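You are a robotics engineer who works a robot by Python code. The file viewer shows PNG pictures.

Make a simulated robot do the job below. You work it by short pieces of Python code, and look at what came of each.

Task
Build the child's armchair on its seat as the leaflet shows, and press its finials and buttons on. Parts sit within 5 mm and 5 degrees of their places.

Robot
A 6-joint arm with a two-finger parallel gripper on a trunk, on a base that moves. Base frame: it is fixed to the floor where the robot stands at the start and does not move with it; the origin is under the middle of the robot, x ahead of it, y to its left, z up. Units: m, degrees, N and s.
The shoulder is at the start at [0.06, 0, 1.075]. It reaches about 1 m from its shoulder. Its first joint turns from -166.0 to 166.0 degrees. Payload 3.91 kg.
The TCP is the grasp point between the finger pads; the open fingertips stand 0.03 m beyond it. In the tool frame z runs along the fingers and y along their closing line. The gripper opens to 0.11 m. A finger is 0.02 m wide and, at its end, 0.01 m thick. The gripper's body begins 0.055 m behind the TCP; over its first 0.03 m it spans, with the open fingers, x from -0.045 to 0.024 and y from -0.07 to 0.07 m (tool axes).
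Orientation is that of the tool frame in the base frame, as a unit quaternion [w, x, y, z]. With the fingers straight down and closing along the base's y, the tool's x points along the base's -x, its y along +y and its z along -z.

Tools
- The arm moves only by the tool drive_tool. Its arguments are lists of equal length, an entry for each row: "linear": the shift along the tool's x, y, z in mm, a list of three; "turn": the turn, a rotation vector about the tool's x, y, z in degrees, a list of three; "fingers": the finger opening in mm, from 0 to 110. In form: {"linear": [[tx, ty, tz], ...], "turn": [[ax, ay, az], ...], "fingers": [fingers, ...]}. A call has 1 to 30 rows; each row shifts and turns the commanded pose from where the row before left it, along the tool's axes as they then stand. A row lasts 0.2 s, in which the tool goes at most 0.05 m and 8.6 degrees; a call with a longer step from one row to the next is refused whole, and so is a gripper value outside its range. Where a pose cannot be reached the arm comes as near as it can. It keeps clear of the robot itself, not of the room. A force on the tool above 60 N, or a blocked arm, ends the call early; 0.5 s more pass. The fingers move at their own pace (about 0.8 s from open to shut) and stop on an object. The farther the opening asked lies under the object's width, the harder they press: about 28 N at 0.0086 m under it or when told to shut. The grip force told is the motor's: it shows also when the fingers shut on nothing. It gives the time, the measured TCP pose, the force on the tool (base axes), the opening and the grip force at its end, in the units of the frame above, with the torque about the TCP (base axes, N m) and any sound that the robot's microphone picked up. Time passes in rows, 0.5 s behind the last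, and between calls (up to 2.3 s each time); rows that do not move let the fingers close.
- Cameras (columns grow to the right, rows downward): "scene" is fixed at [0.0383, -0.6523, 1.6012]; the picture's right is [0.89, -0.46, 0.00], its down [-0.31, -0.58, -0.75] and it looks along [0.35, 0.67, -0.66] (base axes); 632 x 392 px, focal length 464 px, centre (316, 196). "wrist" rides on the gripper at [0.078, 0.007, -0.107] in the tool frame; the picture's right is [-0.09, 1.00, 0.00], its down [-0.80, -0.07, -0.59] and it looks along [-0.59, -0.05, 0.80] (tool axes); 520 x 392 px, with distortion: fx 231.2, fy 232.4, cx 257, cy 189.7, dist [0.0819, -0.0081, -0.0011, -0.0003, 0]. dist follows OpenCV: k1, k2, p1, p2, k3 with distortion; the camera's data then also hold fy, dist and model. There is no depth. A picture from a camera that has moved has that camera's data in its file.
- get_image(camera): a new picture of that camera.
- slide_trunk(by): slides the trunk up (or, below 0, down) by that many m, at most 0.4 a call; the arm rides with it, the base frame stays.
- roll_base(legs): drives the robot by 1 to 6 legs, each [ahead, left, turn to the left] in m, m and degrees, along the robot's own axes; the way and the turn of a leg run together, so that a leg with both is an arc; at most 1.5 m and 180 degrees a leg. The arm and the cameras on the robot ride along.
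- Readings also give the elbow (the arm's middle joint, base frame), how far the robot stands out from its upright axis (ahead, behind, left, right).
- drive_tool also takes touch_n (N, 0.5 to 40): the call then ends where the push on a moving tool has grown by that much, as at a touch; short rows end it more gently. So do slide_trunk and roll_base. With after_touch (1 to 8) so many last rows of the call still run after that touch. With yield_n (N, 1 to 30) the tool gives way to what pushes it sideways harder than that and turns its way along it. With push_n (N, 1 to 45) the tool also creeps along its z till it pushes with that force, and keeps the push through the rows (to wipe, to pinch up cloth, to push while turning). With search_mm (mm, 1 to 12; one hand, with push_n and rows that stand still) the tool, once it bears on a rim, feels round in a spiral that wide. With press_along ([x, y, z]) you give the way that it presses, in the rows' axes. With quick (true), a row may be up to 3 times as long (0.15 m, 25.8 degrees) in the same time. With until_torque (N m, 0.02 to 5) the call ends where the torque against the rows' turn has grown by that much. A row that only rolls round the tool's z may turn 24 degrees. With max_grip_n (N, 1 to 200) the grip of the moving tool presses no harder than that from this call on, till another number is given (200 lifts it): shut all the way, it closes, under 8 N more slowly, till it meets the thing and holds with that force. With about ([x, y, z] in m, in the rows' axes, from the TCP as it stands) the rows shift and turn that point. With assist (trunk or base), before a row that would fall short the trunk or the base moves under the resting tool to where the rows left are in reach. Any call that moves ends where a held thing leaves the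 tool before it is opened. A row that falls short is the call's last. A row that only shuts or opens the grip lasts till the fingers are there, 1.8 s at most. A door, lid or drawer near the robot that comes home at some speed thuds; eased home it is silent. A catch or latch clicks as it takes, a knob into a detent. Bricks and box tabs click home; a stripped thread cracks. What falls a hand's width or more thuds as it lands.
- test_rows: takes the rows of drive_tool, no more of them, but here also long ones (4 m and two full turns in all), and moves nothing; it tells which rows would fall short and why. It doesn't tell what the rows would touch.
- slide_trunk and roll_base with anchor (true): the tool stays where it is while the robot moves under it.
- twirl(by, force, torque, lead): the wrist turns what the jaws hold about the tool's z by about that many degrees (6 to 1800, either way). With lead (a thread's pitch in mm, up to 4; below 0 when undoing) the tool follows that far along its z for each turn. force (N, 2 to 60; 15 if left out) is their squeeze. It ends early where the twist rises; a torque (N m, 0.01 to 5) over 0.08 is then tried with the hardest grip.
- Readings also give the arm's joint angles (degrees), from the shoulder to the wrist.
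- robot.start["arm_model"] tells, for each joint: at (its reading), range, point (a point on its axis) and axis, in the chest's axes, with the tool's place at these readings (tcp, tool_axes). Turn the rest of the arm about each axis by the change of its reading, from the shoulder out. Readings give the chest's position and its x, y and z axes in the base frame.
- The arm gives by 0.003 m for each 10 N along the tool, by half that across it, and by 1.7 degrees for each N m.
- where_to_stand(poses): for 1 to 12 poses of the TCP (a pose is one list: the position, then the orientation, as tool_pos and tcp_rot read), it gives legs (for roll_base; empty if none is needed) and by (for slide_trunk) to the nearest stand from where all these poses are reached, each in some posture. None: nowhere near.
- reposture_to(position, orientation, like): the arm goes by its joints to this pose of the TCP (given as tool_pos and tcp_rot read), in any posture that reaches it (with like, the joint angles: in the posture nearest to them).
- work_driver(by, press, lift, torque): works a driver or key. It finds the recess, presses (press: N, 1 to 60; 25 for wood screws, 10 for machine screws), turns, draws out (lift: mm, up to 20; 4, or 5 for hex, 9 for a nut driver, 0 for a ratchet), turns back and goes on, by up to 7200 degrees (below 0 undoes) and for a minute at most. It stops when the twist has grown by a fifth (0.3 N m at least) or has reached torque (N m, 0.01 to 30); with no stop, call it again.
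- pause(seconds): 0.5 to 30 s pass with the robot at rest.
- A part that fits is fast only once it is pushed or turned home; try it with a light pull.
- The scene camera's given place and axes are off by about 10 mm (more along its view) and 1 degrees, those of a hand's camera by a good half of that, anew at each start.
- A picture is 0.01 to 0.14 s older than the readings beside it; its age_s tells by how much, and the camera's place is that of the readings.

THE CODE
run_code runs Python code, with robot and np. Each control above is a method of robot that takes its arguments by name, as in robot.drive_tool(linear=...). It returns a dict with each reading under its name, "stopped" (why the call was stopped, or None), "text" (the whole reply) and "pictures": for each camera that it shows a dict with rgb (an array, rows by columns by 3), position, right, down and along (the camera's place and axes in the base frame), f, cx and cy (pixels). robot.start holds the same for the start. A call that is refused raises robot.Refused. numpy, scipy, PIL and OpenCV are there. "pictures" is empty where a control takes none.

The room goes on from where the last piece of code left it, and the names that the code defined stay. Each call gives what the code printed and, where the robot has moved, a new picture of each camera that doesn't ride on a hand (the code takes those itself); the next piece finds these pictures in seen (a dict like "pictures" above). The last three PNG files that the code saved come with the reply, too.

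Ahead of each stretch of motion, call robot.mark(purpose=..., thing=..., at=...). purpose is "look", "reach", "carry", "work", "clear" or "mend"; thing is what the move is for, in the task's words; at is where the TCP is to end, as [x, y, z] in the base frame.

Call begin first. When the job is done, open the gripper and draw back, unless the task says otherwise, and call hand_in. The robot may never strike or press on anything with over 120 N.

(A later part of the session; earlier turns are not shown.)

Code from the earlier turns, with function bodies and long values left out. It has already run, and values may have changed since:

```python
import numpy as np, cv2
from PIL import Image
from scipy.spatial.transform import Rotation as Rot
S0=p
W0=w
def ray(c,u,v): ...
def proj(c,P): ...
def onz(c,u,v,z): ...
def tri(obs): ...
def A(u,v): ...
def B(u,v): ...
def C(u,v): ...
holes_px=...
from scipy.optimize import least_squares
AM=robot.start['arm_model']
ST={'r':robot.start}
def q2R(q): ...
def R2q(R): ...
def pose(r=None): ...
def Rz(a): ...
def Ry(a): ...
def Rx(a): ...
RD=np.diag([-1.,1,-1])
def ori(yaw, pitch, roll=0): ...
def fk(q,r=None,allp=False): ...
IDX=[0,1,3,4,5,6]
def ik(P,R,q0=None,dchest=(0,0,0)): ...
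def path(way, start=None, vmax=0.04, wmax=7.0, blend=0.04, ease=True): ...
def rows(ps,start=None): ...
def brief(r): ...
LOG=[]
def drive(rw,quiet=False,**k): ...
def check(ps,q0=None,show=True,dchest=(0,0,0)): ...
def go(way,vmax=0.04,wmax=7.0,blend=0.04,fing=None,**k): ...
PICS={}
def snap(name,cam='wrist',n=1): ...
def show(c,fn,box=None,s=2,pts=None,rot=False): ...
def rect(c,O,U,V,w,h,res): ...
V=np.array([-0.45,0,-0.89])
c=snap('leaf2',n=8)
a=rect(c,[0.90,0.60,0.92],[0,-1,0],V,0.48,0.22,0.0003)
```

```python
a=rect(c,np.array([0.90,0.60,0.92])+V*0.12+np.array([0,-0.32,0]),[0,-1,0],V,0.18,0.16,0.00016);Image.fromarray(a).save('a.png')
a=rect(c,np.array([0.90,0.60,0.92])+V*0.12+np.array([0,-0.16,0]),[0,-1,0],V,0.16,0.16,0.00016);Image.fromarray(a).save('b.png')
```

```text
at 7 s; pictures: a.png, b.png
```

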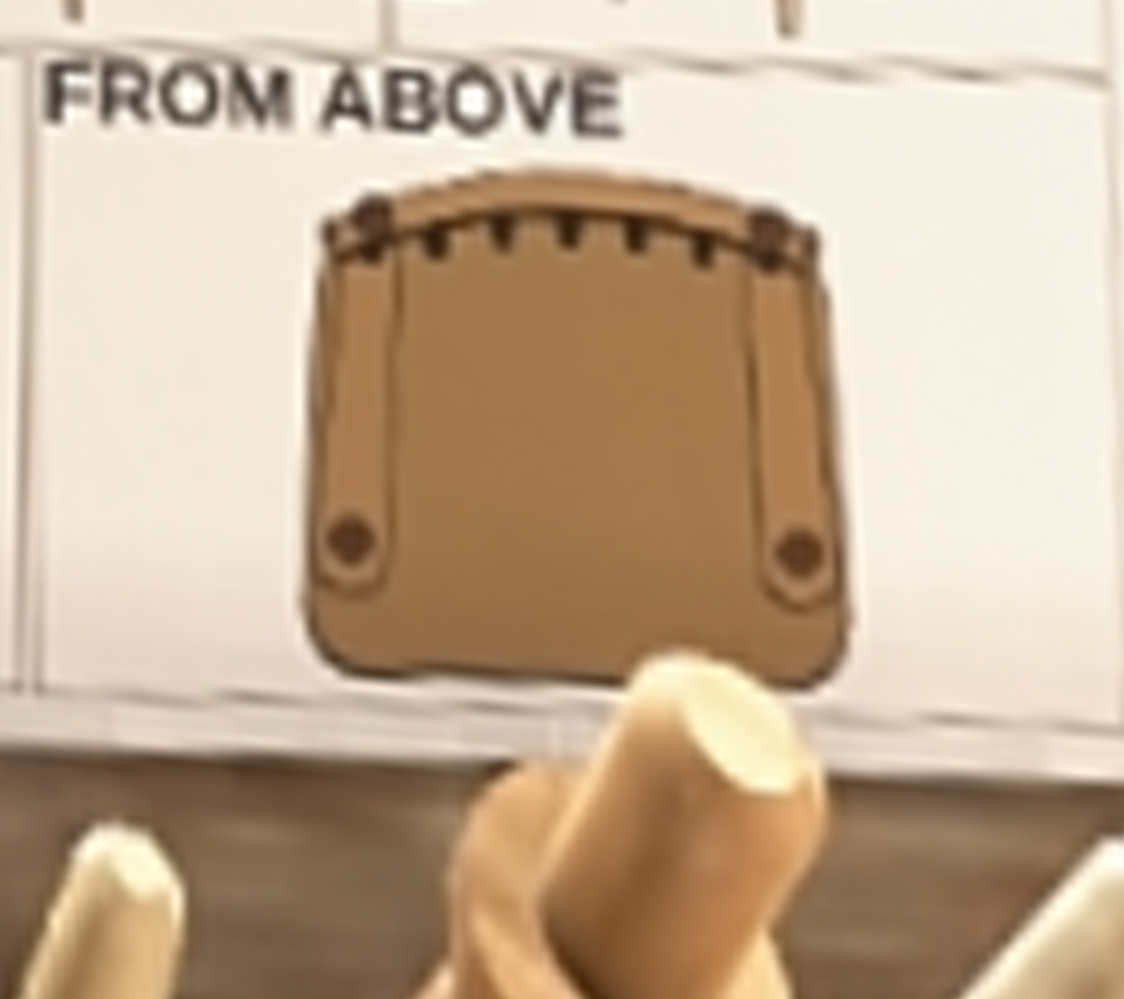

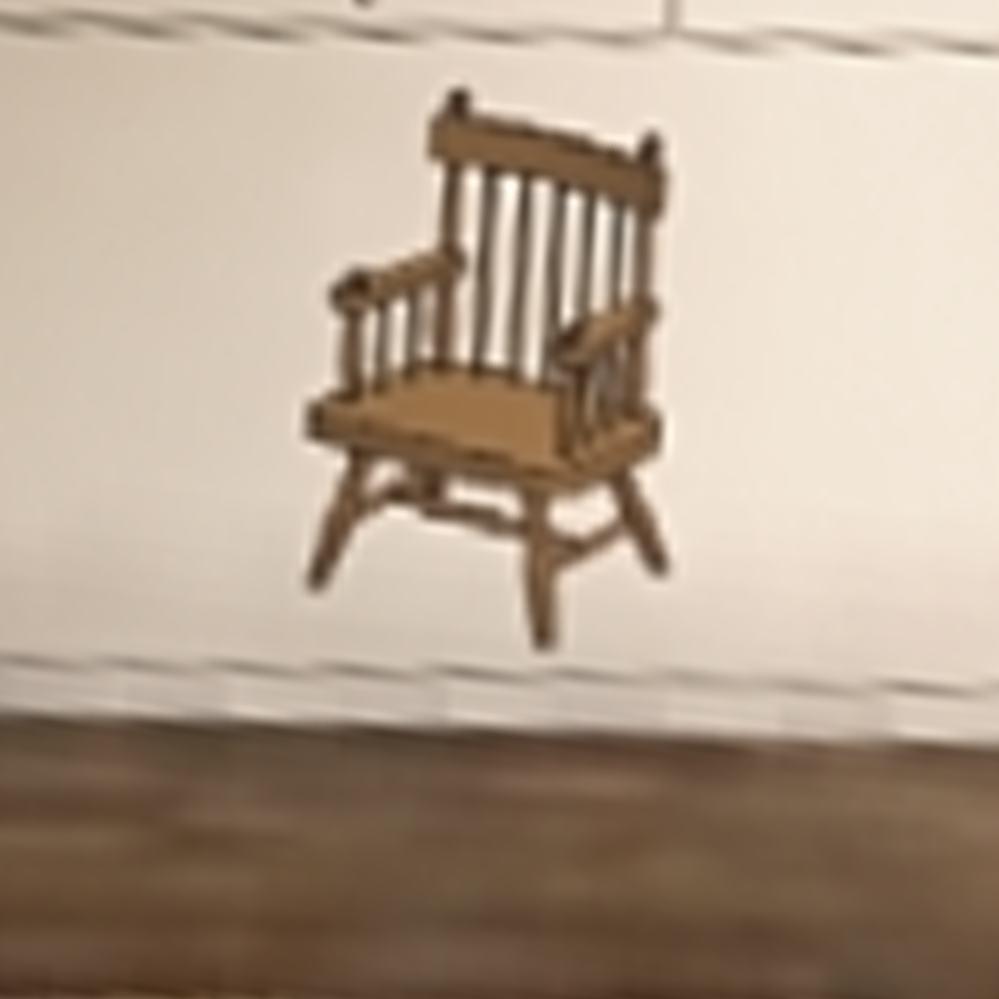

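```python
S1=snap('scene1','scene',n=10)
def blob(c,u,v,rad=6,dark=True,ch=None):
    g=c['rgb'].astype(float);g=g.mean(2) if ch is None else g[...,ch]
    for it in range(3):
        u0,v0=int(round(u)),int(round(v));ys,xs=np.mgrid[max(v0-rad,0):v0+rad+1,max(u0-rad,0):u0+rad+1];pa=g[ys,xs]
        rr=np.hypot(xs-u,ys-v);bg=np.median(pa[(rr>rad-1.5)&(rr<=rad+.5)]);mn=pa[rr<=rad].min()
        wt=np.clip((bg-pa)/(bg-mn),0,1);wt=np.clip((wt-0.2)/0.5,0,1)*(rr<=rad)
        u,v=(wt*xs).sum()/wt.sum(),(wt*ys).sum()/wt.sum()
    return u,v,wt.sum()
HS=np.array([blob(S1,*C(*h),rad=7 if i in(0,3,9,12) else 5) for i,h in enumerate(holes_px)]);print(HS)
def seatpts(x):
    cx,cy,yaw,pit,rol,ws,wp,L,sag,a1,a2,b1,b2,c1,c2=x[:15]
    # seat frame: x to the back, y to the robot's left, origin between the posts
    S=np.array([-L,ws,0]);Pp=np.array([0,wp,0]);m=np.array([1,-1,1])
    left=[S,S+(Pp-S)*a1,S+(Pp-S)*a2,Pp,np.array([c2,b2,0]),np.array([c1,b1,0])]
    return np.array(left+[np.array([sag,0,0])]+[l*m for l in left[::-1]])
def seatR(x): return Rz(x[2])@Ry(x[3])@Rx(x[4])
def res(x,z=0.92): return (proj(S1,seatpts(x)@seatR(x).T+[x[0],x[1],z])-HS[:,:2]).ravel()
s=least_squares(res,[0.67,-0.21,-28,0,0,.15,.13,.185,.025,.33,.66,.045,.09,.022,.014]);print(s.x,np.std(s.fun))
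cov=np.linalg.inv(s.jac.T@s.jac)*np.var(s.fun);print(np.sqrt(np.diag(cov)))
c=PICS['leaf2'];P,R=c['tool']
tips=[P+R@[x,y,z] for x in(-.01,.01) for y in(-.065,-.055,.055,.065) for z in (0.03,)]
show(c,'a.png',(130,120,210,200),10,pts=tips);show(c,'b.png',(320,110,400,190),10,pts=tips)
print(R.T@(c['position']-P),R.T@c['right'],R.T@c['down'],R.T@c['along'])
for n in PICS:
    if 'dist' in PICS[n]:
        c=PICS[n];P,R=c['tool'];print(R.T@(c['position']-P),R.T@c['right'],R.T@c['along'])
```

```text
[[386.0625 177.8536  15.4806]
 [413.7107 180.4298   7.0146]
 [441.4223 182.9482   8.5786]
 [468.7583 185.5811  22.6962]
 [480.2698 198.4793   7.4635]
 [490.2279 212.4781   9.3145]
 [498.4924 227.2561  11.3299]
 [504.8122 243.1985  12.4275]
 [508.5753 260.0806  14.2181]
 [510.0827 277.8692  45.    ]
 [477.991  279.5135  17.326 ]
 [445.3693 281.2243  17.978 ]
 [411.9419 282.7657  37.8091]]
[  0.6691  -0.2131 -25.0959   4.9584   0.5418   0.1484   0.1325   0.1901   0.0242   0.333    0.6666   0.0447   0.089    0.0215   0.0132] 0.04658466771696572
[0.0001 0.0001 0.0647 0.0538 0.1227 0.0004 0.0003 0.0001 0.0001 0.0005 0.0005 0.0001 0.0002 0.0001 0.0001]
[ 0.0798  0.0065 -0.1087] [-0.087   0.9962  0.0007] [-0.8003 -0.0695 -0.5956] [-0.5932 -0.0523  0.8033]
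[ 0.0781  0.0054 -0.1057] [-0.09    0.9959 -0.0003] [-0.5937 -0.0533  0.8029]
[ 0.0782  0.007  -0.1055] [-0.0893  0.996   0.0027] [-0.5933 -0.0554  0.803 ]
[ 0.0798  0.0065 -0.1087] [-0.087   0.9962  0.0007] [-0.5932 -0.0523  0.8033]
at 7 s; pictures: a.png, b.png
```

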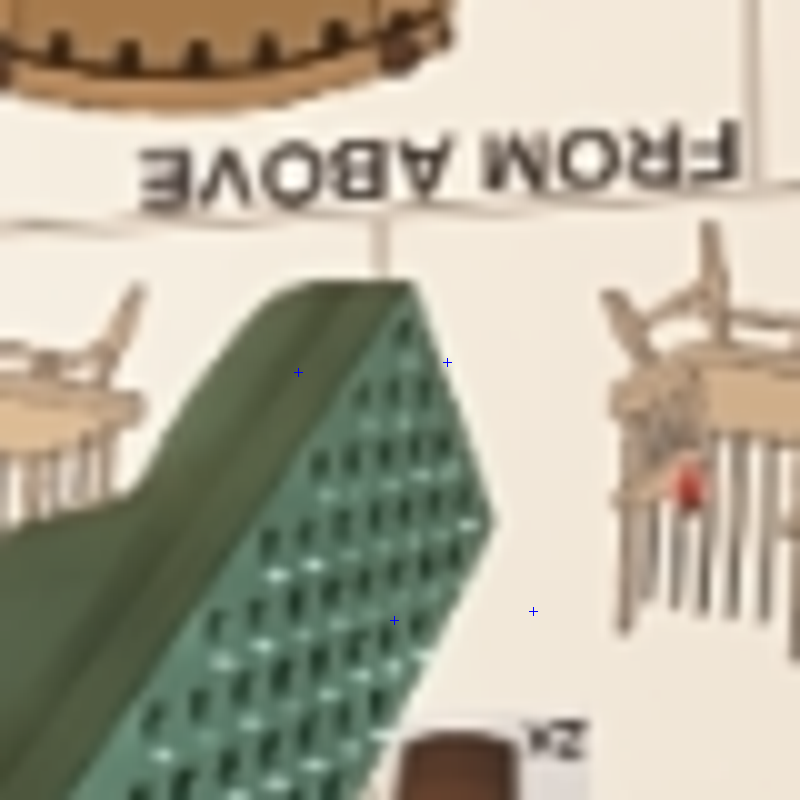

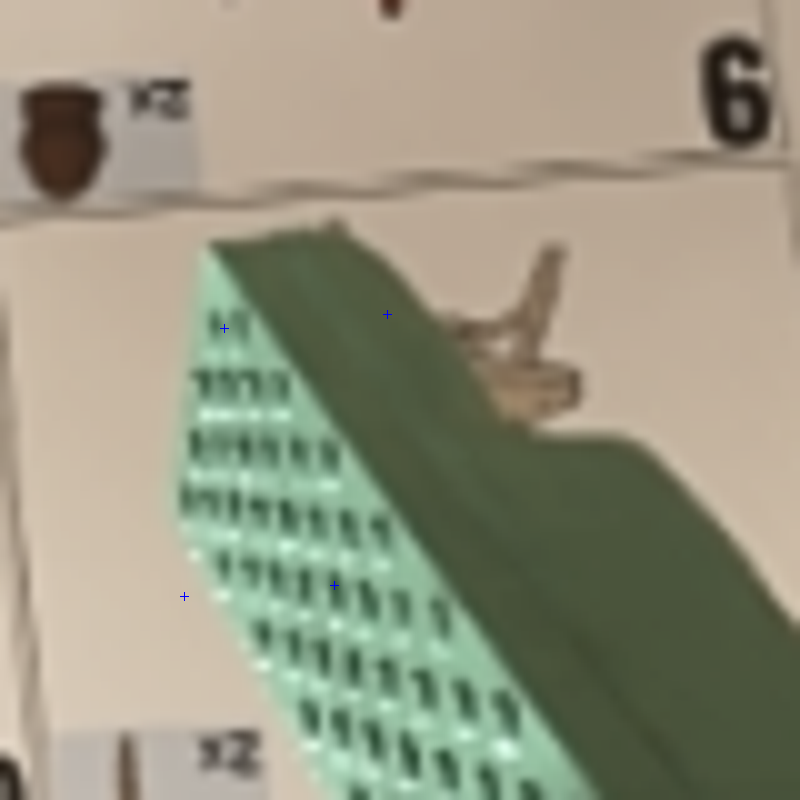

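```python
import re,ast
def parse(t):
    d={}
    for l in t.split('\n'):
        if ': ' in l:
            k,v=l.split(': ',1)
            try: d[k]=ast.literal_eval(v)
            except Exception: pass
    return d
for t,n in zip([robot.start['text']]+LOG,['W0','tray1','leaf1','leaf2']):
    d=parse(t);c=W0 if n=='W0' else PICS[n]
    Pf,Rf=fk(d['joint angles'],d);Pf2,Rf2=fk(d['joint angles'],robot.start);P,R=pose(d)
    print(n,'read',P,'fk',Pf,'fk2',Pf2,'cam',c['position']-R@[0.078,0.007,-0.107],d['chest position'],d['robot x, y, heading'],d['chest axes'][2])
    print('   ',Rf.T@(c['position']-Pf),Rf.T@c['right'],Rf.T@c['along'])
for i in range(3):
    c=robot.get_image(camera='wrist')['pictures']['wrist'];print(c['position'],c['along'],c['age_s'])
```

```text
W0 read [0.0626 0.4486 1.2159] fk [0.0635 0.4485 1.2157] fk2 [0.0635 0.4485 1.2157] cam [0.0628 0.4498 1.2152] [-0.0008, 0.002, 1.0755] [-0.0028, 0.0001, 0.3] [-0.0006, 0.0013, 1.0]
    [ 0.0787  0.0083 -0.1065] [-0.086   0.9963  0.0002] [-0.5928 -0.0513  0.8037]
tray1 read [0.4405 0.4112 1.0915] fk [0.4418 0.4089 1.0919] fk2 [0.4402 0.409  1.0916] cam [0.4405 0.4096 1.0902] [0.0008, 0.0019, 1.0763] [-0.0028, 0.0001, 0.3] [0.0006, 0.0014, 1.0]
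    [ 0.0793  0.0077 -0.1056] [-0.0905  0.9959 -0.    ] [-0.5924 -0.0538  0.8038]
leaf1 read [0.7849 0.3683 1.0134] fk [0.7861 0.3671 1.014 ] fk2 [0.7838 0.3668 1.016 ] cam [0.7857 0.3683 1.0121] [0.0016, 0.0023, 1.0753] [-0.0028, 0.0001, 0.3] [0.0016, 0.0015, 1.0]
    [ 0.0793  0.0081 -0.106 ] [-0.0886  0.9961  0.0022] [-0.5912 -0.0543  0.8047]
leaf2 read [0.7321 0.3607 1.0091] fk [0.7318 0.3597 1.0107] fk2 [0.7294 0.3595 1.0127] cam [0.73   0.3602 1.0103] [0.0018, 0.0022, 1.0753] [-0.0028, 0.0001, 0.3] [0.0018, 0.0014, 1.0]
    [ 0.0798  0.0077 -0.1071] [-0.0885  0.996   0.0004] [-0.5924 -0.0529  0.8039]
[0.6298 0.3674 1.0969] [ 0.7596 -0.0536 -0.6481] 0.046
[0.6298 0.3674 1.0969] [ 0.7596 -0.0536 -0.6481] 0.046
[0.6298 0.3674 1.0969] [ 0.7596 -0.0536 -0.6481] 0.046
at 7 s; pictures: none, as the robot has not moved
```

```python
def H(P,R):
    T=np.eye(4);T[:3,:3]=R;T[:3,3]=P;return T
def camT(c):
    M=np.array([c['right'],c['down'],c['along']]).T;u,_,vt=np.linalg.svd(M);return H(c['position'],u@vt)
rd=[H(*pose(parse(t))) for t in [robot.start['text']]+LOG]
tg=[H([0.44,0.41,1.09],ori(0,5)),H([0.785,0.37,1.015],ori(0,40)),H([0.73,0.36,1.01],ori(0,13))]
cams=[camT(c) for c in [W0,PICS['tray1'],PICS['leaf1'],PICS['leaf2']]]
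Ms=[np.linalg.inv(a)@b for a,b in zip(rd,cams)]
MN=H([0.0783,0.007,-0.1068],Rot.from_matrix([m[:3,:3] for m in Ms]).mean().as_matrix());print(MN)
def dT(a,b): return ((a[:3,3]-b[:3,3])*1000).round(2),np.degrees(Rot.from_matrix(a[:3,:3]@b[:3,:3].T).as_rotvec()).round(2)
ct=[c@np.linalg.inv(MN) for c in cams]
for k in range(3):
    pred=ct[k]@np.linalg.inv(rd[k])@tg[k];print('cam chain',dT(ct[k+1],pred),' reading vs target',dT(rd[k+1],tg[k]))
cmd=H([0.063,0.4485,1.2155],RD)
for k in range(3):
    cmd=cmd@np.linalg.inv(rd[k])@tg[k];print(dT(ct[k+1],cmd),dT(rd[k+1],cmd))
```

```text
[[-0.0886 -0.8001 -0.5933  0.0783]
 [ 0.9961 -0.071  -0.053   0.007 ]
 [ 0.0003 -0.5956  0.8033 -0.1068]
 [ 0.      0.      0.      1.    ]]
cam chain (array([ 0.5 , -2.48,  1.4 ]), array([0.03, 0.1 , 0.  ]))  reading vs target (array([0.5, 1.2, 1.5]), array([0.11, 0.19, 0.12]))
cam chain (array([ 0.41,  0.11, -1.73]), array([-0.16,  0.16,  0.06]))  reading vs target (array([-0.1, -1.7, -1.6]), array([-0.04,  0.12,  0.11]))
cam chain (array([-0.61,  0.5 ,  1.52]), array([ 0.18, -0.09, -0.01]))  reading vs target (array([ 2.1,  0.7, -0.9]), array([ 0.14, -0.1 , -0.21]))
(array([ 0.46, -0.63,  0.97]), array([0.04, 0.14, 0.04])) (array([0.1 , 1.05, 1.98]), array([-0.01,  0.19,  0.12]))
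(array([ 0.71, -0.24, -1.66]), array([-0.12,  0.3 ,  0.1 ])) (array([-0.16,  0.06, -0.73]), array([-0.04,  0.31,  0.23]))
(array([0.1 , 0.16, 0.17]), array([0.06, 0.21, 0.09])) (array([ 1.95,  0.54, -1.33]), array([0.1 , 0.21, 0.01]))
at 7 s; pictures: none, as the robot has not moved
```

```python
def grid(c,fn,box,s,step=10,pts=None):
    show(c,fn,box,s,pts);a=np.array(Image.open(fn))
    for u in range((box[0]//step+1)*step,box[2],step):
        x=int((u+.5-box[0])*s);cv2.line(a,(x,0),(x,8),(255,0,0),1);cv2.putText(a,str(u),(x-12,20),0,0.38,(255,0,0),1)
    for v in range((box[1]//step+1)*step,box[3],step):
        y=int((v+.5-box[1])*s);cv2.line(a,(0,y),(8,y),(255,0,0),1);cv2.putText(a,str(v),(10,y+4),0,0.38,(255,0,0),1)
    Image.fromarray(a).save(fn)
PICS['W0']=dict(W0);PICS['W0']['tool']=pose(robot.start)
show(PICS['W0'],'a.png',(160,140,360,230),8)
show(PICS['tray1'],'b.png',(120,90,320,220),8)
show(S0,'c.png',(220,80,420,230),8)
```

```text
at 7 s; pictures: a.png, b.png, c.png
```

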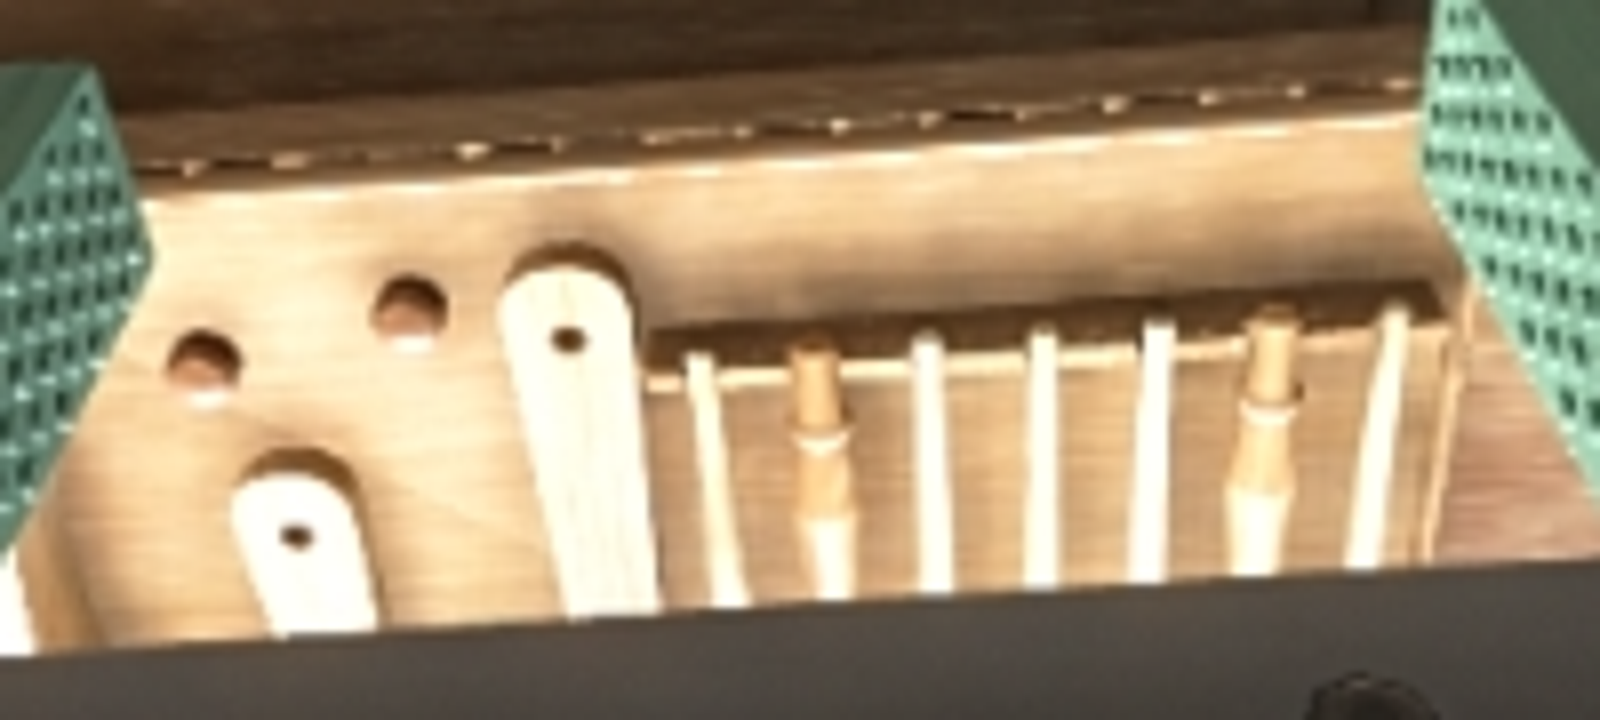

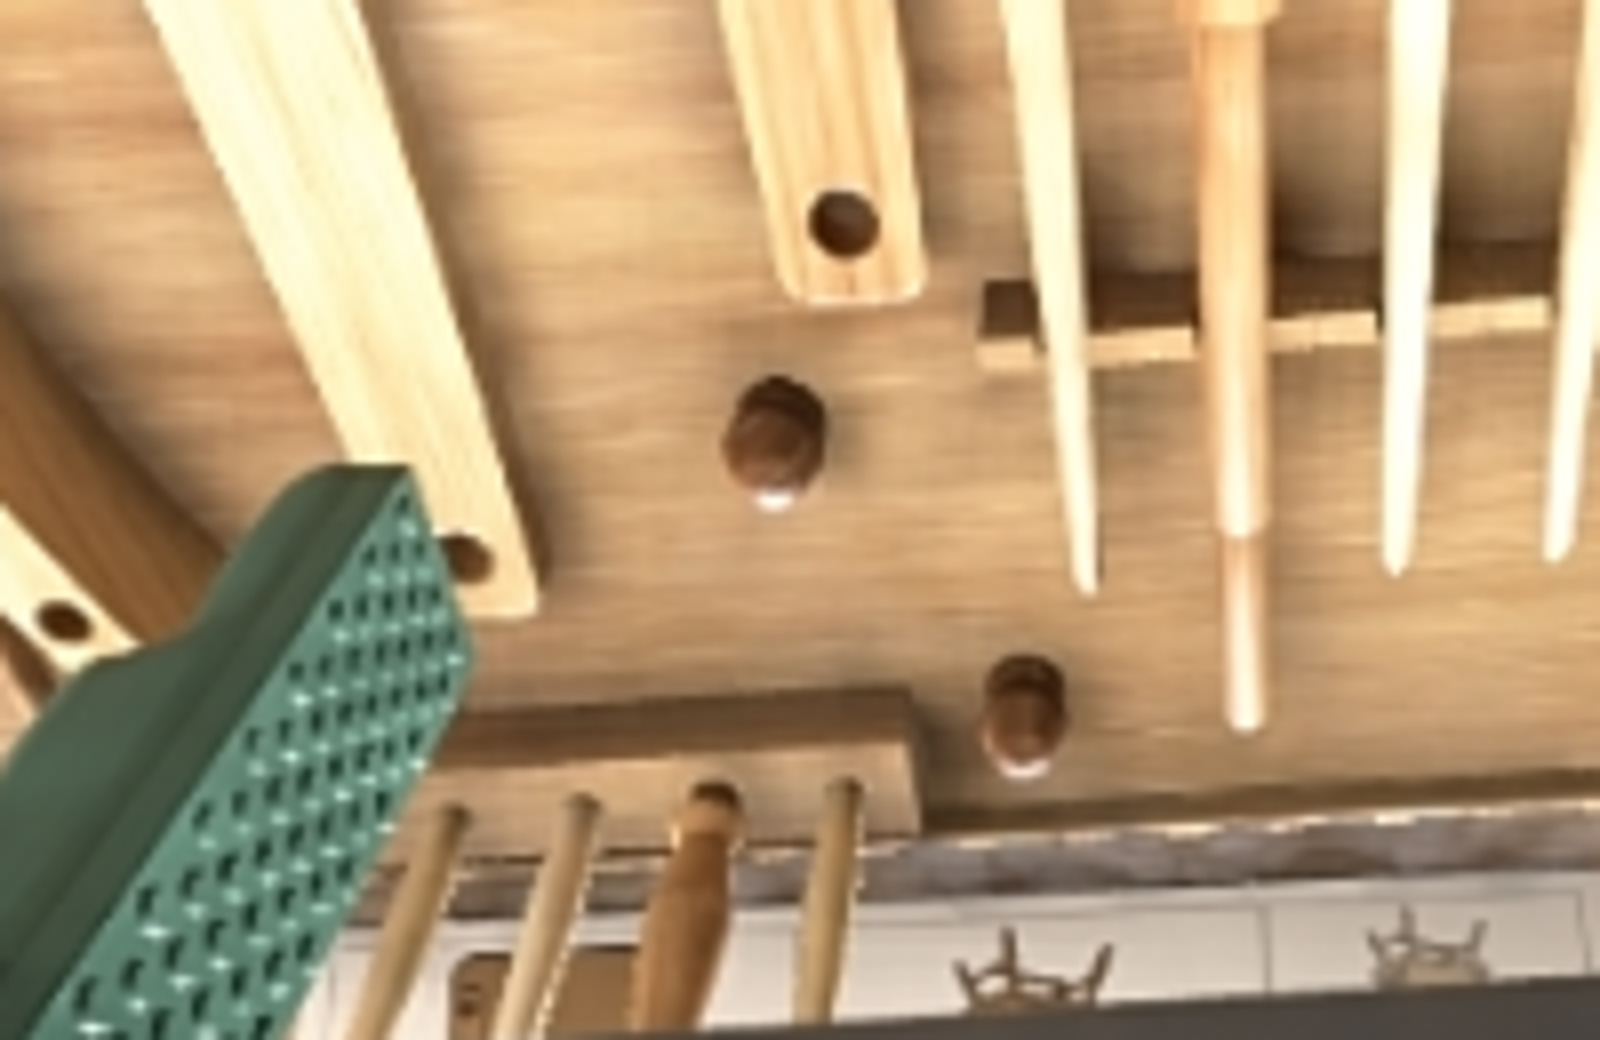

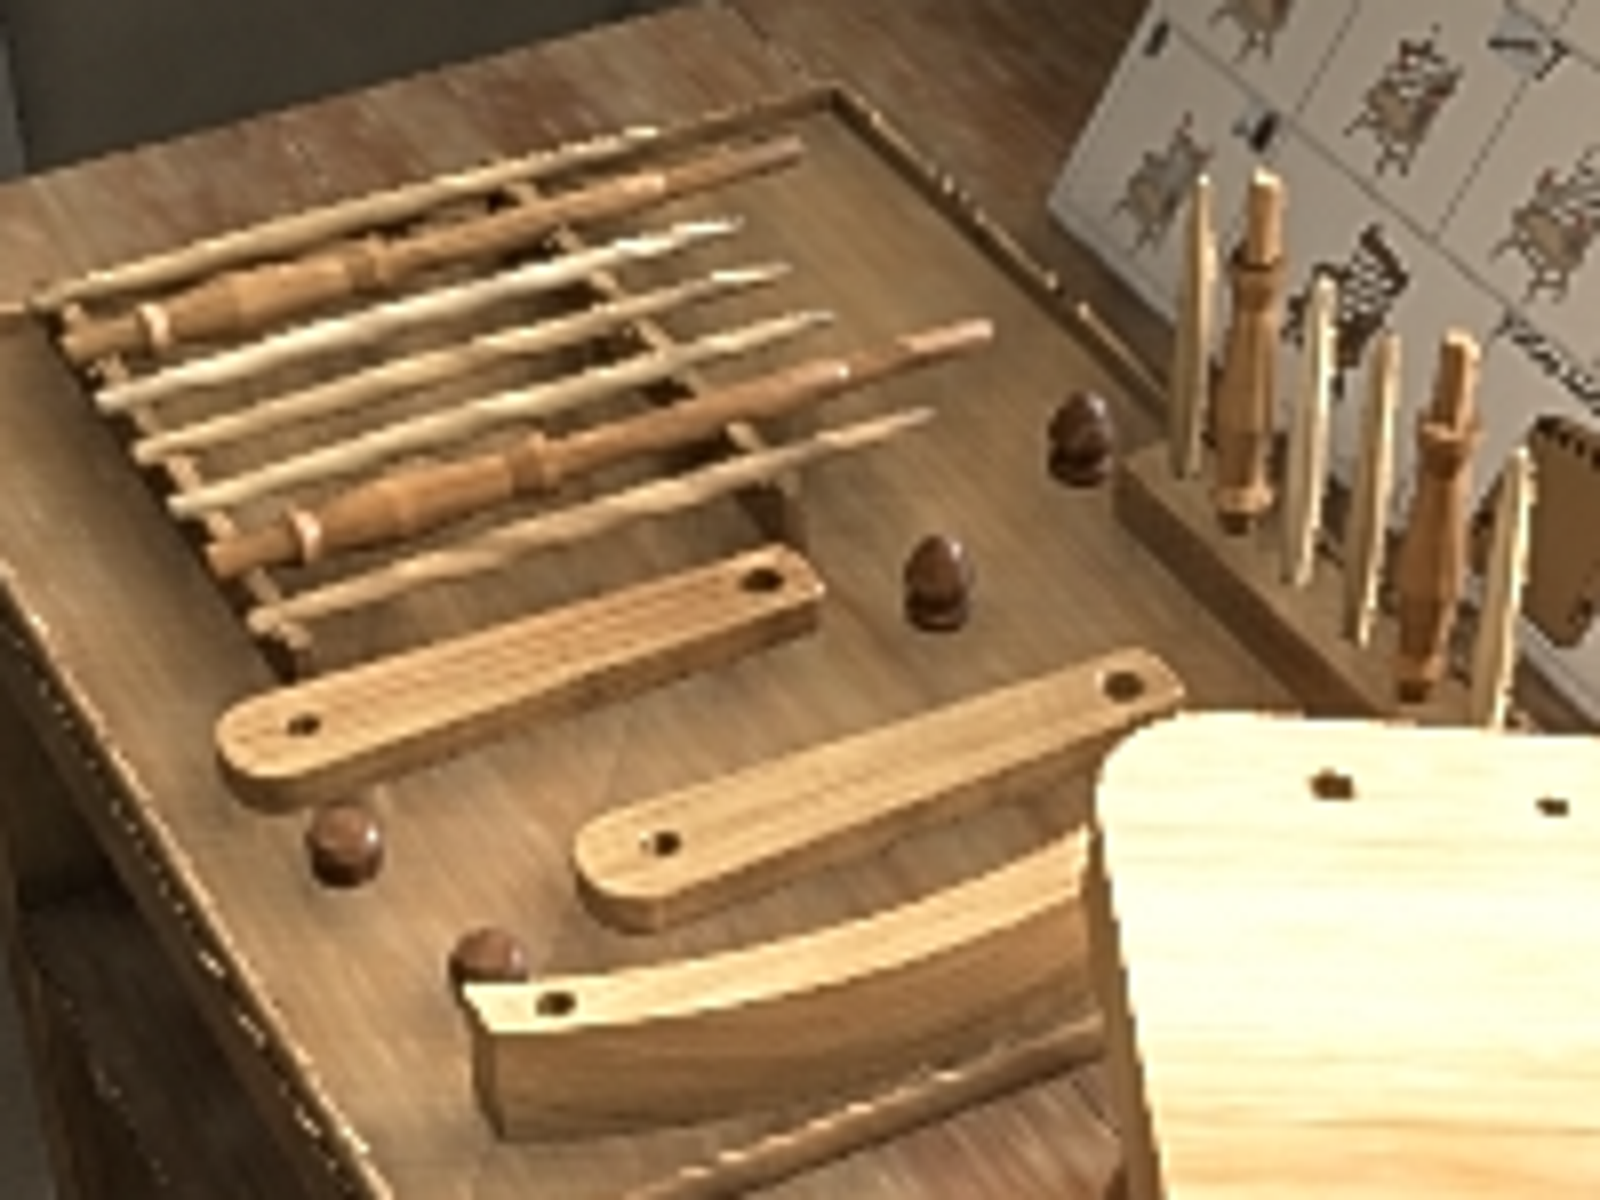

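```python
PICS['S0']=dict(S0)
def Z(box,s): return lambda u,v:(box[0]+(u+.5)/s-.5,box[1]+(v+.5)/s-.5)
def ZR(u,v): return (520-(u+.5)/3-.5,240-(v+.5)/3-.5)   # rotated 3x views
w0=Z((160,140),8);t1=Z((120,90),8);s0=Z((220,80),8)
OBS={}
def ob(pt,pic,uv,sig=0.5): OBS.setdefault(pt,{})[pic]=(float(uv[0]),float(uv[1]),sig)
def obb(pt,pic,uv,rad=6,sig=0.3): 
    b=blob(PICS[pic],*uv,rad=rad);ob(pt,pic,b[:2],sig);return b
obb('a1f','W0',w0(568,338),4);obb('a2f','W0',w0(296,536),4)
obb('a1f','S0',s0(303,724),4);obb('a2f','S0',s0(664,843),4);obb('a1b','S0',s0(762,580),4);obb('a2b','S0',s0(1123,685),4)
obb('a1b','tray1',t1(843,224),6);obb('a2f','tray1',ZR(1139,534),7);ob('a2b','tray1',t1(461,558),0.6)
ob('post1tip','tray1',t1(1245,722),0.7);ob('post1tip','S0',s0(988,331),0.7)
ob('sp1tip','tray1',t1(1090,594),0.7);ob('sp1tip','S0',s0(936,411),0.8)
ob('sp2tip','tray1',t1(1396,574),0.7);ob('sp2tip','S0',s0(833,316),0.8)
ob('sp3tip','tray1',t1(1555,562),0.7);ob('sp3tip','S0',s0(792,266),0.8)
ob('post1butt','W0',w0(812,342),0.7);ob('post1butt','S0',s0(220,560),0.7)
ob('post2butt','W0',w0(1275,312),0.7);ob('post2butt','S0',s0(76,345),0.7)
ob('blockFL','tray1',t1(912,738),0.7);ob('blockFL','S0',s0(1118,464),0.8)
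ob('blockBL','tray1',t1(920,834),0.7);ob('blockBL','leaf2',ZR(866,630),0.7)
ob('leafBL','tray1',ZR(598,123),0.7);ob('leafBL','leaf2',ZR(370,547),0.7);ob('leafBL','S0',s0(1047,207),0.8)
ob('leafBR','leaf2',ZR(1294,481),0.7);ob('leafBR','S0',A(600,1140),1.5)
ob('g56t','leaf1',ZR(581,391));ob('g56t','leaf2',ZR(587,124));ob('g56t','S0',A(386,421),.7)
ob('g67t','leaf1',ZR(882,368));ob('g67t','leaf2',ZR(825,113));ob('g67t','S0',A(520,520),.7)
ob('g67b','leaf1',ZR(914,690));ob('g67b','leaf2',ZR(831,307));ob('g67b','S0',A(415,699),.7)
ob('g78b','leaf1',ZR(1262,672));ob('g78b','leaf2',ZR(1057,295));ob('g78b','S0',A(554,812),.7)
ob('gFA','leaf1',ZR(1091,682));ob('gFA','leaf2',ZR(945,302))
ob('g8r','leaf1',ZR(1498,339));ob('g8r','leaf2',ZR(1298,86));ob('g8r','S0',A(833,737),1.2)
ob('g9','leaf2',ZR(621,508));ob('g9','tray1',t1(1266,906),.7)
ob('st1top','leaf2',ZR(1153,477));ob('st1top','S0',s0(1266,174),.7)
ob('tabFL','W0',(793/2-.5,291/2-.5),.8);ob('tabFL','S0',B(14,242),.8)
TIPS=[((0.01,-0.055),(170.7,147.7)),((-0.01,-0.055),(179.0,171.5)),((0.01,0.055),(340.3,133.7)),((-0.01,0.055),(336.7,160.8))]
def expT(x): return H(x[:3],Rot.from_rotvec(x[3:]).as_matrix())
def mkcam(c,T):
    d=dict(c);d['position']=T[:3,3];d['right'],d['down'],d['along']=T[:3,0],T[:3,1],T[:3,2];return d
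def toolT(c):
    # mean of the camera's and the reading's tool pose
    a=camT(c)@np.linalg.inv(MN);b=H(*c['tool'])
    return H((a[:3,3]+b[:3,3])/2,Rot.from_matrix([a[:3,:3],b[:3,:3]]).mean().as_matrix())
CAL={'M':MN.copy(),'S':camT(S0),'pic':{}}
def cam(n):
    c=PICS[n]
    if 'dist' not in c: return mkcam(c,CAL['S'])
    return mkcam(c,CAL['pic'].get(n,toolT(c))@CAL['M'])
PT={}
def bundle(verbose=True,extra=None):
    wp=sorted({k for o in OBS.values() if len(o)>1 for k in o if 'dist' in PICS[k]});pn=[k for k in OBS if len(OBS[k])>1]
    X0=np.array([tri([(cam(k),u,v) for k,(u,v,s_) in OBS[n].items()])[0] for n in pn]);T0={k:toolT(PICS[k]) for k in wp};ST0=camT(S0)
    bypic={}
    for i,n in enumerate(pn):
        for k,o in OBS[n].items(): bypic.setdefault(k,[]).append((i,)+o)
    bypic={k:np.array(v) for k,v in bypic.items()}
    def unpack(x):
        M=MN@expT(x[:6]);S=ST0@expT(x[6:12]);Ts={k:T0[k]@expT(x[14+6*i:20+6*i]) for i,k in enumerate(wp)};X=x[14+6*len(wp):].reshape(-1,3);return M,S,Ts,X
    def f(x,det=False):
        M,S,Ts,X=unpack(x);out=[x[:3]/.005,x[3:6]/np.radians(.6),x[6:9]/.012,x[9:12]/np.radians(1),[x[12]/.001,x[13]/.0007]];D=[]
        for i in range(len(wp)): out+= [x[14+6*i:17+6*i]/.0006,x[17+6*i:20+6*i]/np.radians(.1)]
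        c=mkcam(W0,M);e=proj(c,[[a+np.sign(a)*x[13],b,0.03+x[12]] for (a,b),_ in TIPS])-[t for _,t in TIPS];out.append(e.ravel()/.5);D.append(('tips','',e))
        for k,o in bypic.items():
            c=mkcam(PICS[k],Ts[k]@M if k in Ts else S);e=proj(c,X[o[:,0].astype(int)])-o[:,1:3];out.append((e/o[:,3:4]).ravel())
            D+=[(pn[int(i)],k,ee) for i,ee,sg in zip(o[:,0],e,o[:,3]) if np.linalg.norm(ee)>2*sg]
        return D if det else np.concatenate(out)
    s=least_squares(f,np.r_[np.zeros(14+6*len(wp)),X0.ravel()],loss='soft_l1',f_scale=2,x_scale=0.001)
    M,S,Ts,X=unpack(s.x);CAL['M']=M;CAL['S']=S;CAL['pic']=Ts
    for n,x in zip(pn,X): PT[n]=x
    sd=np.sqrt(np.diag(np.linalg.inv(s.jac.T@s.jac)))
    print('mount',M[:3,3],np.degrees(s.x[3:6]),'sd',sd[:3],np.degrees(sd[3:6]));print('scene',s.x[6:9],np.degrees(s.x[9:12]),'sd',sd[6:9],'tip',s.x[12:14],'rms',np.std(s.fun))
    for d in f(s.x,True): print(d)
    if verbose:
        for i,n in enumerate(pn): print(n,PT[n],(sd[14+6*len(wp)+3*i:][:3]*1000).round(1))
bundle()
```

```text
mount [ 0.0742  0.0076 -0.1105] [-0.0436  0.1149 -0.2285] sd [0.0007 0.0009 0.0008] [0.2502 0.2141 0.1738]
scene [-0.0029 -0.0006  0.0148] [-0.5653 -0.5959  0.5377] sd [0.0082 0.009  0.0074] tip [-0.0002 -0.0005] rms 0.39580975389216416
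('tips', '', array([[-0.0273, -0.3665],
       [ 0.1533,  0.4339],
       [ 0.0836,  0.3095],
       [-0.1851, -0.3249]]))
a1f [0.3589 0.3486 0.7787] [2.1 2.  3.5]
a2f [0.442  0.23   0.7788] [1.4 2.  3.1]
a1b [0.5395 0.3459 0.7797] [1.6 1.5 3.2]
a2b [0.623  0.2289 0.7788] [1.8 1.9 3.1]
post1tip [0.6859 0.4345 0.7923] [3.2 2.1 4.1]
sp1tip [0.6394 0.395  0.7922] [2.9 1.9 4.2]
sp2tip [0.6396 0.4753 0.7919] [3.3 2.2 4.7]
sp3tip [0.6413 0.5166 0.7907] [3.5 2.5 5. ]
post1butt [0.3616 0.4365 0.791 ] [2.9 2.6 4.5]
post2butt [0.3628 0.5973 0.7915] [3.6 3.  5.4]
blockFL [0.6884 0.3397 0.7858] [3. 2. 4.]
blockBL [0.721  0.3378 0.7906] [1.8 1.3 4.8]
leafBL [0.7827 0.5489 0.7613] [2.3 2.6 4.3]
leafBR [0.7728 0.1293 0.7633] [2.3 3.6 4.7]
g56t [0.8694 0.4364 0.9216] [4.5 1.5 3.1]
g67t [0.8675 0.3362 0.9212] [3.3 0.9 2.5]
g67b [0.8245 0.3379 0.8452] [2.6 1.  3.5]
g78b [0.8226 0.2366 0.8452] [2.1 1.9 2.9]
gFA [0.8202 0.2878 0.8484] [6.3 3.3 8.1]
g8r [0.8628 0.1375 0.9215] [2.8 3.1 2.4]
g9 [0.7835 0.4392 0.7665] [2.7 1.7 5.7]
st1top [0.7043 0.2817 0.9357] [1.3 1.6 2.7]
tabFL [0.2953 0.7946 0.7566] [4.6 5.6 8. ]
at 7 s; pictures: none, as the robot has not moved
```

```python
cs=cam('S0')
def res(x):
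    sp=seatpts(x);return np.r_[(proj(cs,sp@seatR(x).T+[x[0],x[1],x[15]])-HS[:,:2]).ravel()/0.05,(np.linalg.norm(sp[0]-sp[3])-0.1808)/0.0005]
s=least_squares(res,[0.67,-0.21,-25,5,0,.15,.13,.185,.025,.33,.66,.045,.09,.022,.014,0.95]);print(s.x);SX=s.x.copy()
HOLE=seatpts(SX)@seatR(SX).T+[SX[0],SX[1],SX[15]];print(HOLE);RS=seatR(SX);print(RS)
def margin(q): return min(min(q[i]-AM['range'][i][0],AM['range'][i][1]-q[i]) for i in IDX)
def tryik(P,R,d):
    b=-np.degrees(np.arctan2(P[1]-d[1],P[0]-d[0]))
    q,e=ik(np.array(P),R,[b,50,0,60,0,70,0],np.array(d));return q[IDX].round(0),round(e,1),round(margin(q))
for d in [(0,0,0),(0,0.15,0),(0,0.2,0),(0,0.25,0),(0,0.2,0.05)]:
    print(d)
    for sg in (25,30):
        for y in (0.395,0.635): print(' pick',sg,y,tryik([0.445,y,0.80],ori(0,-sg),d))
    for i in (3,6,9,0,12):
        print(' place',i,tryik(HOLE[i]+RS[:,2]*0.06,RS@ori(0,60),d))
    print(' short',tryik([0.705,0.16,0.88],ori(0,60),d))
```

```text
[  0.6275  -0.2249 -25.0524   5.7782   0.0098   0.1407   0.1257   0.1802   0.0229   0.333    0.6666   0.0424   0.0844   0.0204   0.0126   0.9351]
[[ 0.5247 -0.0215  0.9533]
 [ 0.5766 -0.0513  0.9473]
 [ 0.6287 -0.0812  0.9412]
 [ 0.6807 -0.111   0.9352]
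 [ 0.6745 -0.1537  0.9339]
 [ 0.6638 -0.1951  0.9331]
 [ 0.6481 -0.2345  0.9328]
 [ 0.6279 -0.2718  0.9331]
 [ 0.6031 -0.3066  0.9339]
 [ 0.5743 -0.3387  0.9351]
 [ 0.518  -0.3179  0.9412]
 [ 0.4617 -0.2972  0.9472]
 [ 0.4055 -0.2764  0.9533]]
[[ 0.9013  0.4235  0.0911]
 [-0.4213  0.9059 -0.0428]
 [-0.1007  0.0002  0.9949]]
(0, 0, 0)
 pick 25 0.395 (array([-46.,  69.,  62.,  19.,  68.,  36.]), np.float64(0.0), 47)
 pick 25 0.635 (array([-58.,  94.,   2.,  21.,  97.,  58.]), np.float64(2.5), 0)
 pick 30 0.395 (array([-45.,  71.,  58.,  21.,  74.,  34.]), np.float64(0.0), 41)
 pick 30 0.635 (array([-57.,  94.,   2.,  25.,  98.,  58.]), np.float64(9.9), 0)
 place 3 (array([  6.,  43.,  84.,  91., -16., -80.]), np.float64(0.0), 68)
 place 6 (array([ 18.,  43.,  85.,  66.,  -7., -62.]), np.float64(0.0), 67)
 place 9 (array([ 28.,  43.,  98., -10., -16.,   8.]), np.float64(0.0), 54)
 place 0 (array([-11.,  29., 109.,  78., -29., -54.]), np.float64(0.0), 43)
 place 12 (array([ 34.,  29., 127., -14., -31.,   7.]), np.float64(0.0), 25)
 short (array([-24.,  61.,  82.,  47., -29., -31.]), np.float64(0.0), 57)
(0, 0.15, 0)
 pick 25 0.395 (array([-34.,  63.,  80.,  16.,  59.,  23.]), np.float64(0.0), 55)
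 pick 25 0.635 (array([-51.,  75.,  47.,  20.,  76.,  43.]), np.float64(0.0), 39)
 pick 30 0.395 (array([-33.,  65.,  76.,  17.,  66.,  22.]), np.float64(0.0), 49)
 pick 30 0.635 (array([-50.,  77.,  43.,  23.,  81.,  42.]), np.float64(0.0), 34)
 place 3 (array([  27.,   47.,   80.,  136.,    2., -137.]), np.float64(1.8), 28)
 place 6 (array([ 32.,  49.,  73.,  57.,   7., -61.]), np.float64(0.0), 69)
 place 9 (array([ 46.,  50.,  69.,  66.,  19., -77.]), np.float64(0.0), 67)
 place 0 (array([ 10.,  30., 110.,  42., -19., -31.]), np.float64(0.0), 42)
 place 12 (array([  61.,   36.,   95.,   88.,   28., -110.]), np.float64(0.0), 57)
 short (array([ -9.,  60.,  91.,  15., -32.,  -8.]), np.float64(0.0), 58)
(0, 0.2, 0)
 pick 25 0.395 (array([-30.,  62.,  84.,  14.,  57.,  19.]), np.float64(0.0), 56)
 pick 25 0.635 (array([-48.,  71.,  56.,  19.,  71.,  39.]), np.float64(0.0), 44)
 pick 30 0.395 (array([-29.,  64.,  81.,  16.,  63.,  18.]), np.float64(0.0), 52)
 pick 30 0.635 (array([-47.,  73.,  52.,  22.,  77.,  38.]), np.float64(0.0), 38)
 place 3 (array([ 22.,  49.,  78.,  35.,  -2., -33.]), np.float64(5.4), 69)
 place 6 (array([ 36.,  52.,  67.,  53.,  11., -59.]), np.float64(0.0), 65)
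 place 9 (array([ 49.,  54.,  62.,  59.,  23., -71.]), np.float64(0.0), 60)
 place 0 (array([ 16.,  32., 110.,  24., -18., -18.]), np.float64(0.0), 42)
 place 12 (array([  63.,   39.,   87.,   80.,   30., -103.]), np.float64(0.0), 65)
 short (array([ -3.,  61.,  93.,   5., -33.,  -2.]), np.float64(0.0), 57)
(0, 0.25, 0)
 pick 25 0.395 (array([-25.,  61.,  87.,  12.,  55.,  15.]), np.float64(0.0), 57)
 pick 25 0.635 (array([-45.,  69.,  63.,  19.,  68.,  35.]), np.float64(0.0), 47)
 pick 30 0.395 (array([-24.,  63.,  84.,  13.,  61.,  14.]), np.float64(0.0), 54)
 pick 30 0.635 (array([-44.,  70.,  60.,  21.,  73.,  34.]), np.float64(0.0), 42)
 place 3 (array([25., 52., 78., -2., -4.,  2.]), np.float64(0.0), 66)
 place 6 (array([ 39.,  55.,  61.,  49.,  16., -56.]), np.float64(0.0), 59)
 place 9 (array([ 51.,  58.,  53.,  53.,  27., -66.]), np.float64(0.0), 51)
 place 0 (array([ 23.,  35., 109.,   5., -18.,  -4.]), np.float64(0.0), 43)
 place 12 (array([ 65.,  43.,  80.,  74.,  33., -97.]), np.float64(0.0), 72)
 short (array([  3.,  61.,  93.,  -5., -34.,   2.]), np.float64(0.0), 57)
(0, 0.2, 0.05)
 pick 25 0.395 (array([-30.,  68.,  82.,  15.,  53.,  18.]), np.float64(0.0), 50)
 pick 25 0.635 (array([-48.,  77.,  53.,  20.,  68.,  38.]), np.float64(0.0), 41)
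 pick 30 0.395 (array([-29.,  70.,  78.,  16.,  60.,  17.]), np.float64(0.0), 48)
 pick 30 0.635 (array([-47.,  79.,  50.,  22.,  74.,  37.]), np.float64(0.0), 39)
 place 3 (array([ 21.,  54.,  79.,  24.,  -8., -22.]), np.float64(0.0), 64)
 place 6 (array([ 38.,  57.,  66.,  72.,  11., -79.]), np.float64(0.0), 61)
 place 9 (array([ 50.,  59.,  61.,  68.,  22., -82.]), np.float64(0.0), 59)
 place 0 (array([ 16.,  41., 112.,  16., -27.,  -9.]), np.float64(0.0), 40)
 place 12 (array([  64.,   45.,   88.,   90.,   31., -116.]), np.float64(0.0), 56)
 short (array([ -3.,  67.,  91.,   4., -38.,  -2.]), np.float64(0.0), 51)
at 7 s; pictures: none, as the robot has not moved
```

```python
cw=cam('W0')
print('leg foot',onz(cw,641/2,176/2,0),'shelf edge',onz(cw,220/2,210/2,0.15),onz(cw,630/2,183/2,0.15),'base nose',onz(cw,330/2,203/2,0.1),onz(cw,330/2,203/2,0.25),'table edge',onz(cw,10/2,327/2,0.755),onz(cw,700/2,295/2,0.755))
ct=mkcam(W0,CAL['M'])
def onplane(c,u,v,P0,n):
    o,d=ray(c,u,v);return o+d*((np.array(P0)-o)@n)/(d@n)
f_=Z((320,110),10)
for q in [(208,242),(340,232),(420,310),(520,430),(640,440),(795,620)]: print(onplane(ct,*f_(*q),[0.01,0,0],np.array([1,0,0])))
c=cam('tray1')
for q in [(225,715),(320,480),(405,262)]: print('rim',onz(c,*ZR(*q),0.775),onz(c,*ZR(*q),0.77))
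print(onz(cam('S0'),*s0(832,92),0.775),onz(cam('S0'),*s0(835,112),0.76))
Image.fromarray(seen['scene']['rgb']).crop((320,0,420,100)).resize((900,900),Image.BICUBIC).save('a.png')
```

```text
leg foot [0.3311 0.7641 0.    ] shelf edge [ 0.2934 -0.2846  0.15  ] [0.3051 0.705  0.15  ] base nose [ 0.3055 -0.039   0.1   ] [0.2667 0.0217 0.25  ] table edge [ 0.27   -0.2395  0.755 ] [0.2923 0.6799 0.755 ]
[0.01   0.0547 0.0291]
[0.01   0.0626 0.0288]
[0.01   0.0634 0.0173]
[0.01   0.0634 0.0024]
[0.01   0.0685 0.0003]
[ 0.01    0.068  -0.0172]
rim [0.4123 0.6709 0.775 ] [0.413  0.6739 0.77  ]
rim [0.508  0.6678 0.775 ] [0.5098 0.6707 0.77  ]
rim [0.6468 0.6633 0.775 ] [0.6502 0.6662 0.77  ]
[0.7369 0.6593 0.775 ] [0.7423 0.6667 0.76  ]
at 7 s; pictures: a.png
```

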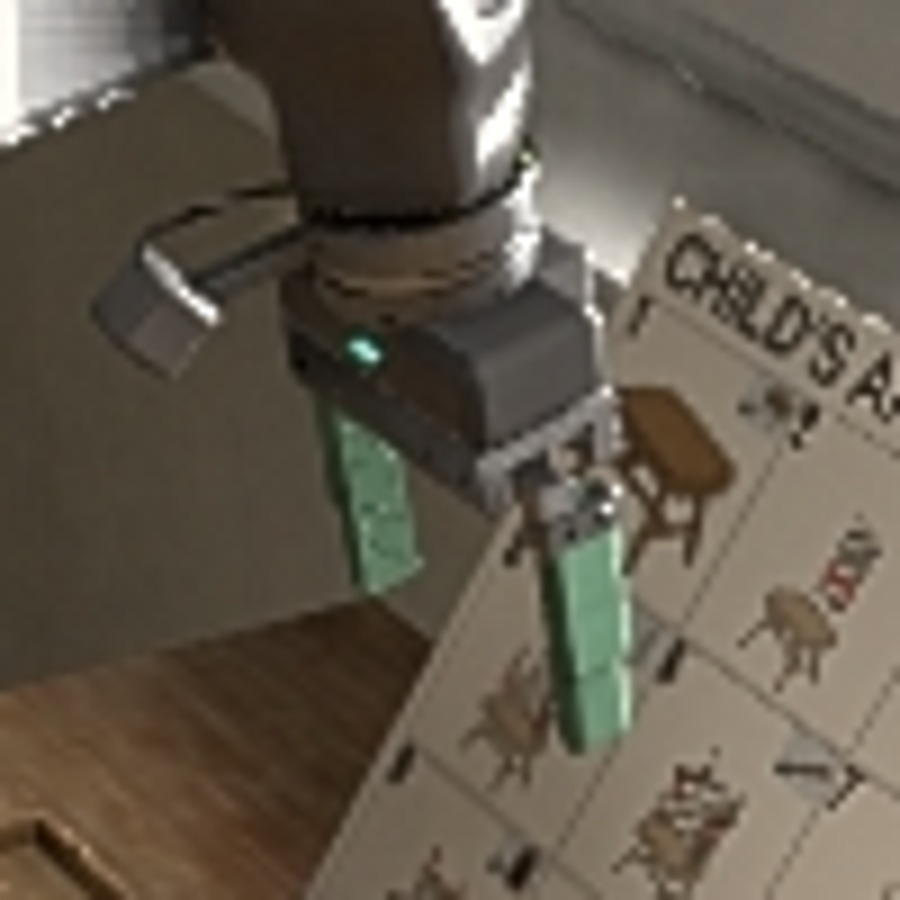

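```python
def meas():
    c=robot.get_image(camera='wrist')['pictures']['wrist'];c=dict(c);c['tool']=pose();return toolT(c)
def sync():
    ST['cmd']=meas();return ST['cmd']
def cmd(): return ST['cmd'][:3,3].copy(),ST['cmd'][:3,:3].copy()
def runps(ps,**k):
    rw=rows(ps,start=cmd());n=len(ps)
    for i in range(0,n,30):
        r=drive({kk:v[i:i+30] for kk,v in rw.items()},**k)
        if r['stopped']: break
    if r['stopped'] or any(x in k for x in('push_n','yield_n')): sync()
    else: ST['cmd']=H(ps[-1][0],ps[-1][1])
    print('   meas-target',*dT(meas(),H(ps[-1][0],ps[-1][1])))
    return r
def go(way,vmax=0.04,wmax=7.0,blend=0.04,fing=None,**k):
    ps=path(way,start=cmd(),vmax=vmax,wmax=wmax,blend=blend)
    if fing is not None: ps=[(a,b,fing) for a,b,c in ps]
    return runps(ps,**k)
robot.mark(purpose='reach',thing='back spindle',at=[0.73,0.56,1.01])
r=robot.roll_base(legs=[[0,0.2,0]]);ST['r']=r;print(r['text']);print(sync())
```

```text
clock: 9.2
tool_pos: [0.7315, 0.56, 1.0099]
tcp_rot: [0.115, 0.003, 0.993, 0.0]
ft_force: [-0.2, 0.1, -0.2]
wrist_torque: [-0.01, -0.01, -0.02]
width: 0.11
finger_force: 0.0
joint angles: [-35.1, 64.3, 0.0, 34.4, -8.0, 70.5, 37.4]
elbow: [0.362, 0.4079, 1.3066]
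trunk travel left (down, up): [-0.49, 0.05]
robot x, y, heading: [0.0007, 0.1985, -0.2]
stands out: [0.761, 0.28, 0.466, 0.28]
chest position: [0.0021, 0.2026, 1.0757]
chest axes: [[1.0, -0.0014, -0.0018], [0.0014, 1.0, -0.0016], [0.0018, 0.0016, 1.0]]
[[-0.9738  0.0055  0.2272  0.7314]
 [ 0.0054  1.     -0.001   0.5598]
 [-0.2272  0.0003 -0.9739  1.0096]
 [ 0.      0.      0.      1.    ]]
at 9 s; pictures: scene
```

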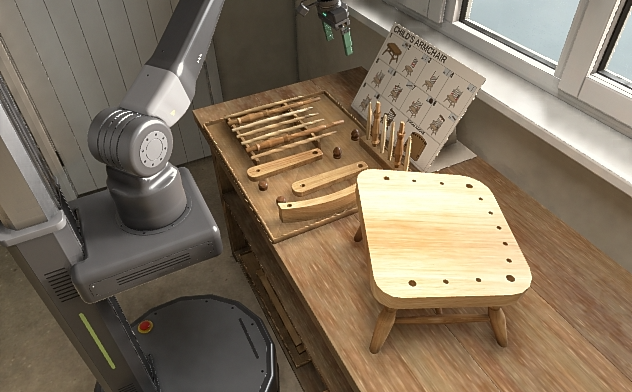

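```python
SG=30;RP=ori(0,-SG)
G=np.array([0.442,0.515,0.792]);Pg=G-0.012*RP[:,2]
robot.mark(purpose='reach',thing='back spindle',at=Pg.tolist())
r=go([(Pg-0.075*RP[:,2],RP,26)])
c=snap('pg1',n=4);show(cam('pg1'),'a.png',(0,0,520,240),3,pts=[[0.362,y,0.792] for y in(0.395,.435,.475,.515,.555,.595,.635)]+[G])
```

```text
t 11.4 P [0.4847 0.5157 0.867 ] z [-0.497  0.001 -0.868] y [ 0.004  1.    -0.001] F [0.4, 0.4, -1.3] T [0.01, 0.02, 0.01] w 0.0259 0.0 q [-36.7, 62.7, 0.0, 63.8, 17.6, 78.5, 29.4]  
   > joints allow a turn about the tool's z of: [140.0, -200.0]
   meas-target [-1.1   0.36 -0.28] [-0.04 -0.24 -0.23]
at 11 s; pictures: scene, a.png
```

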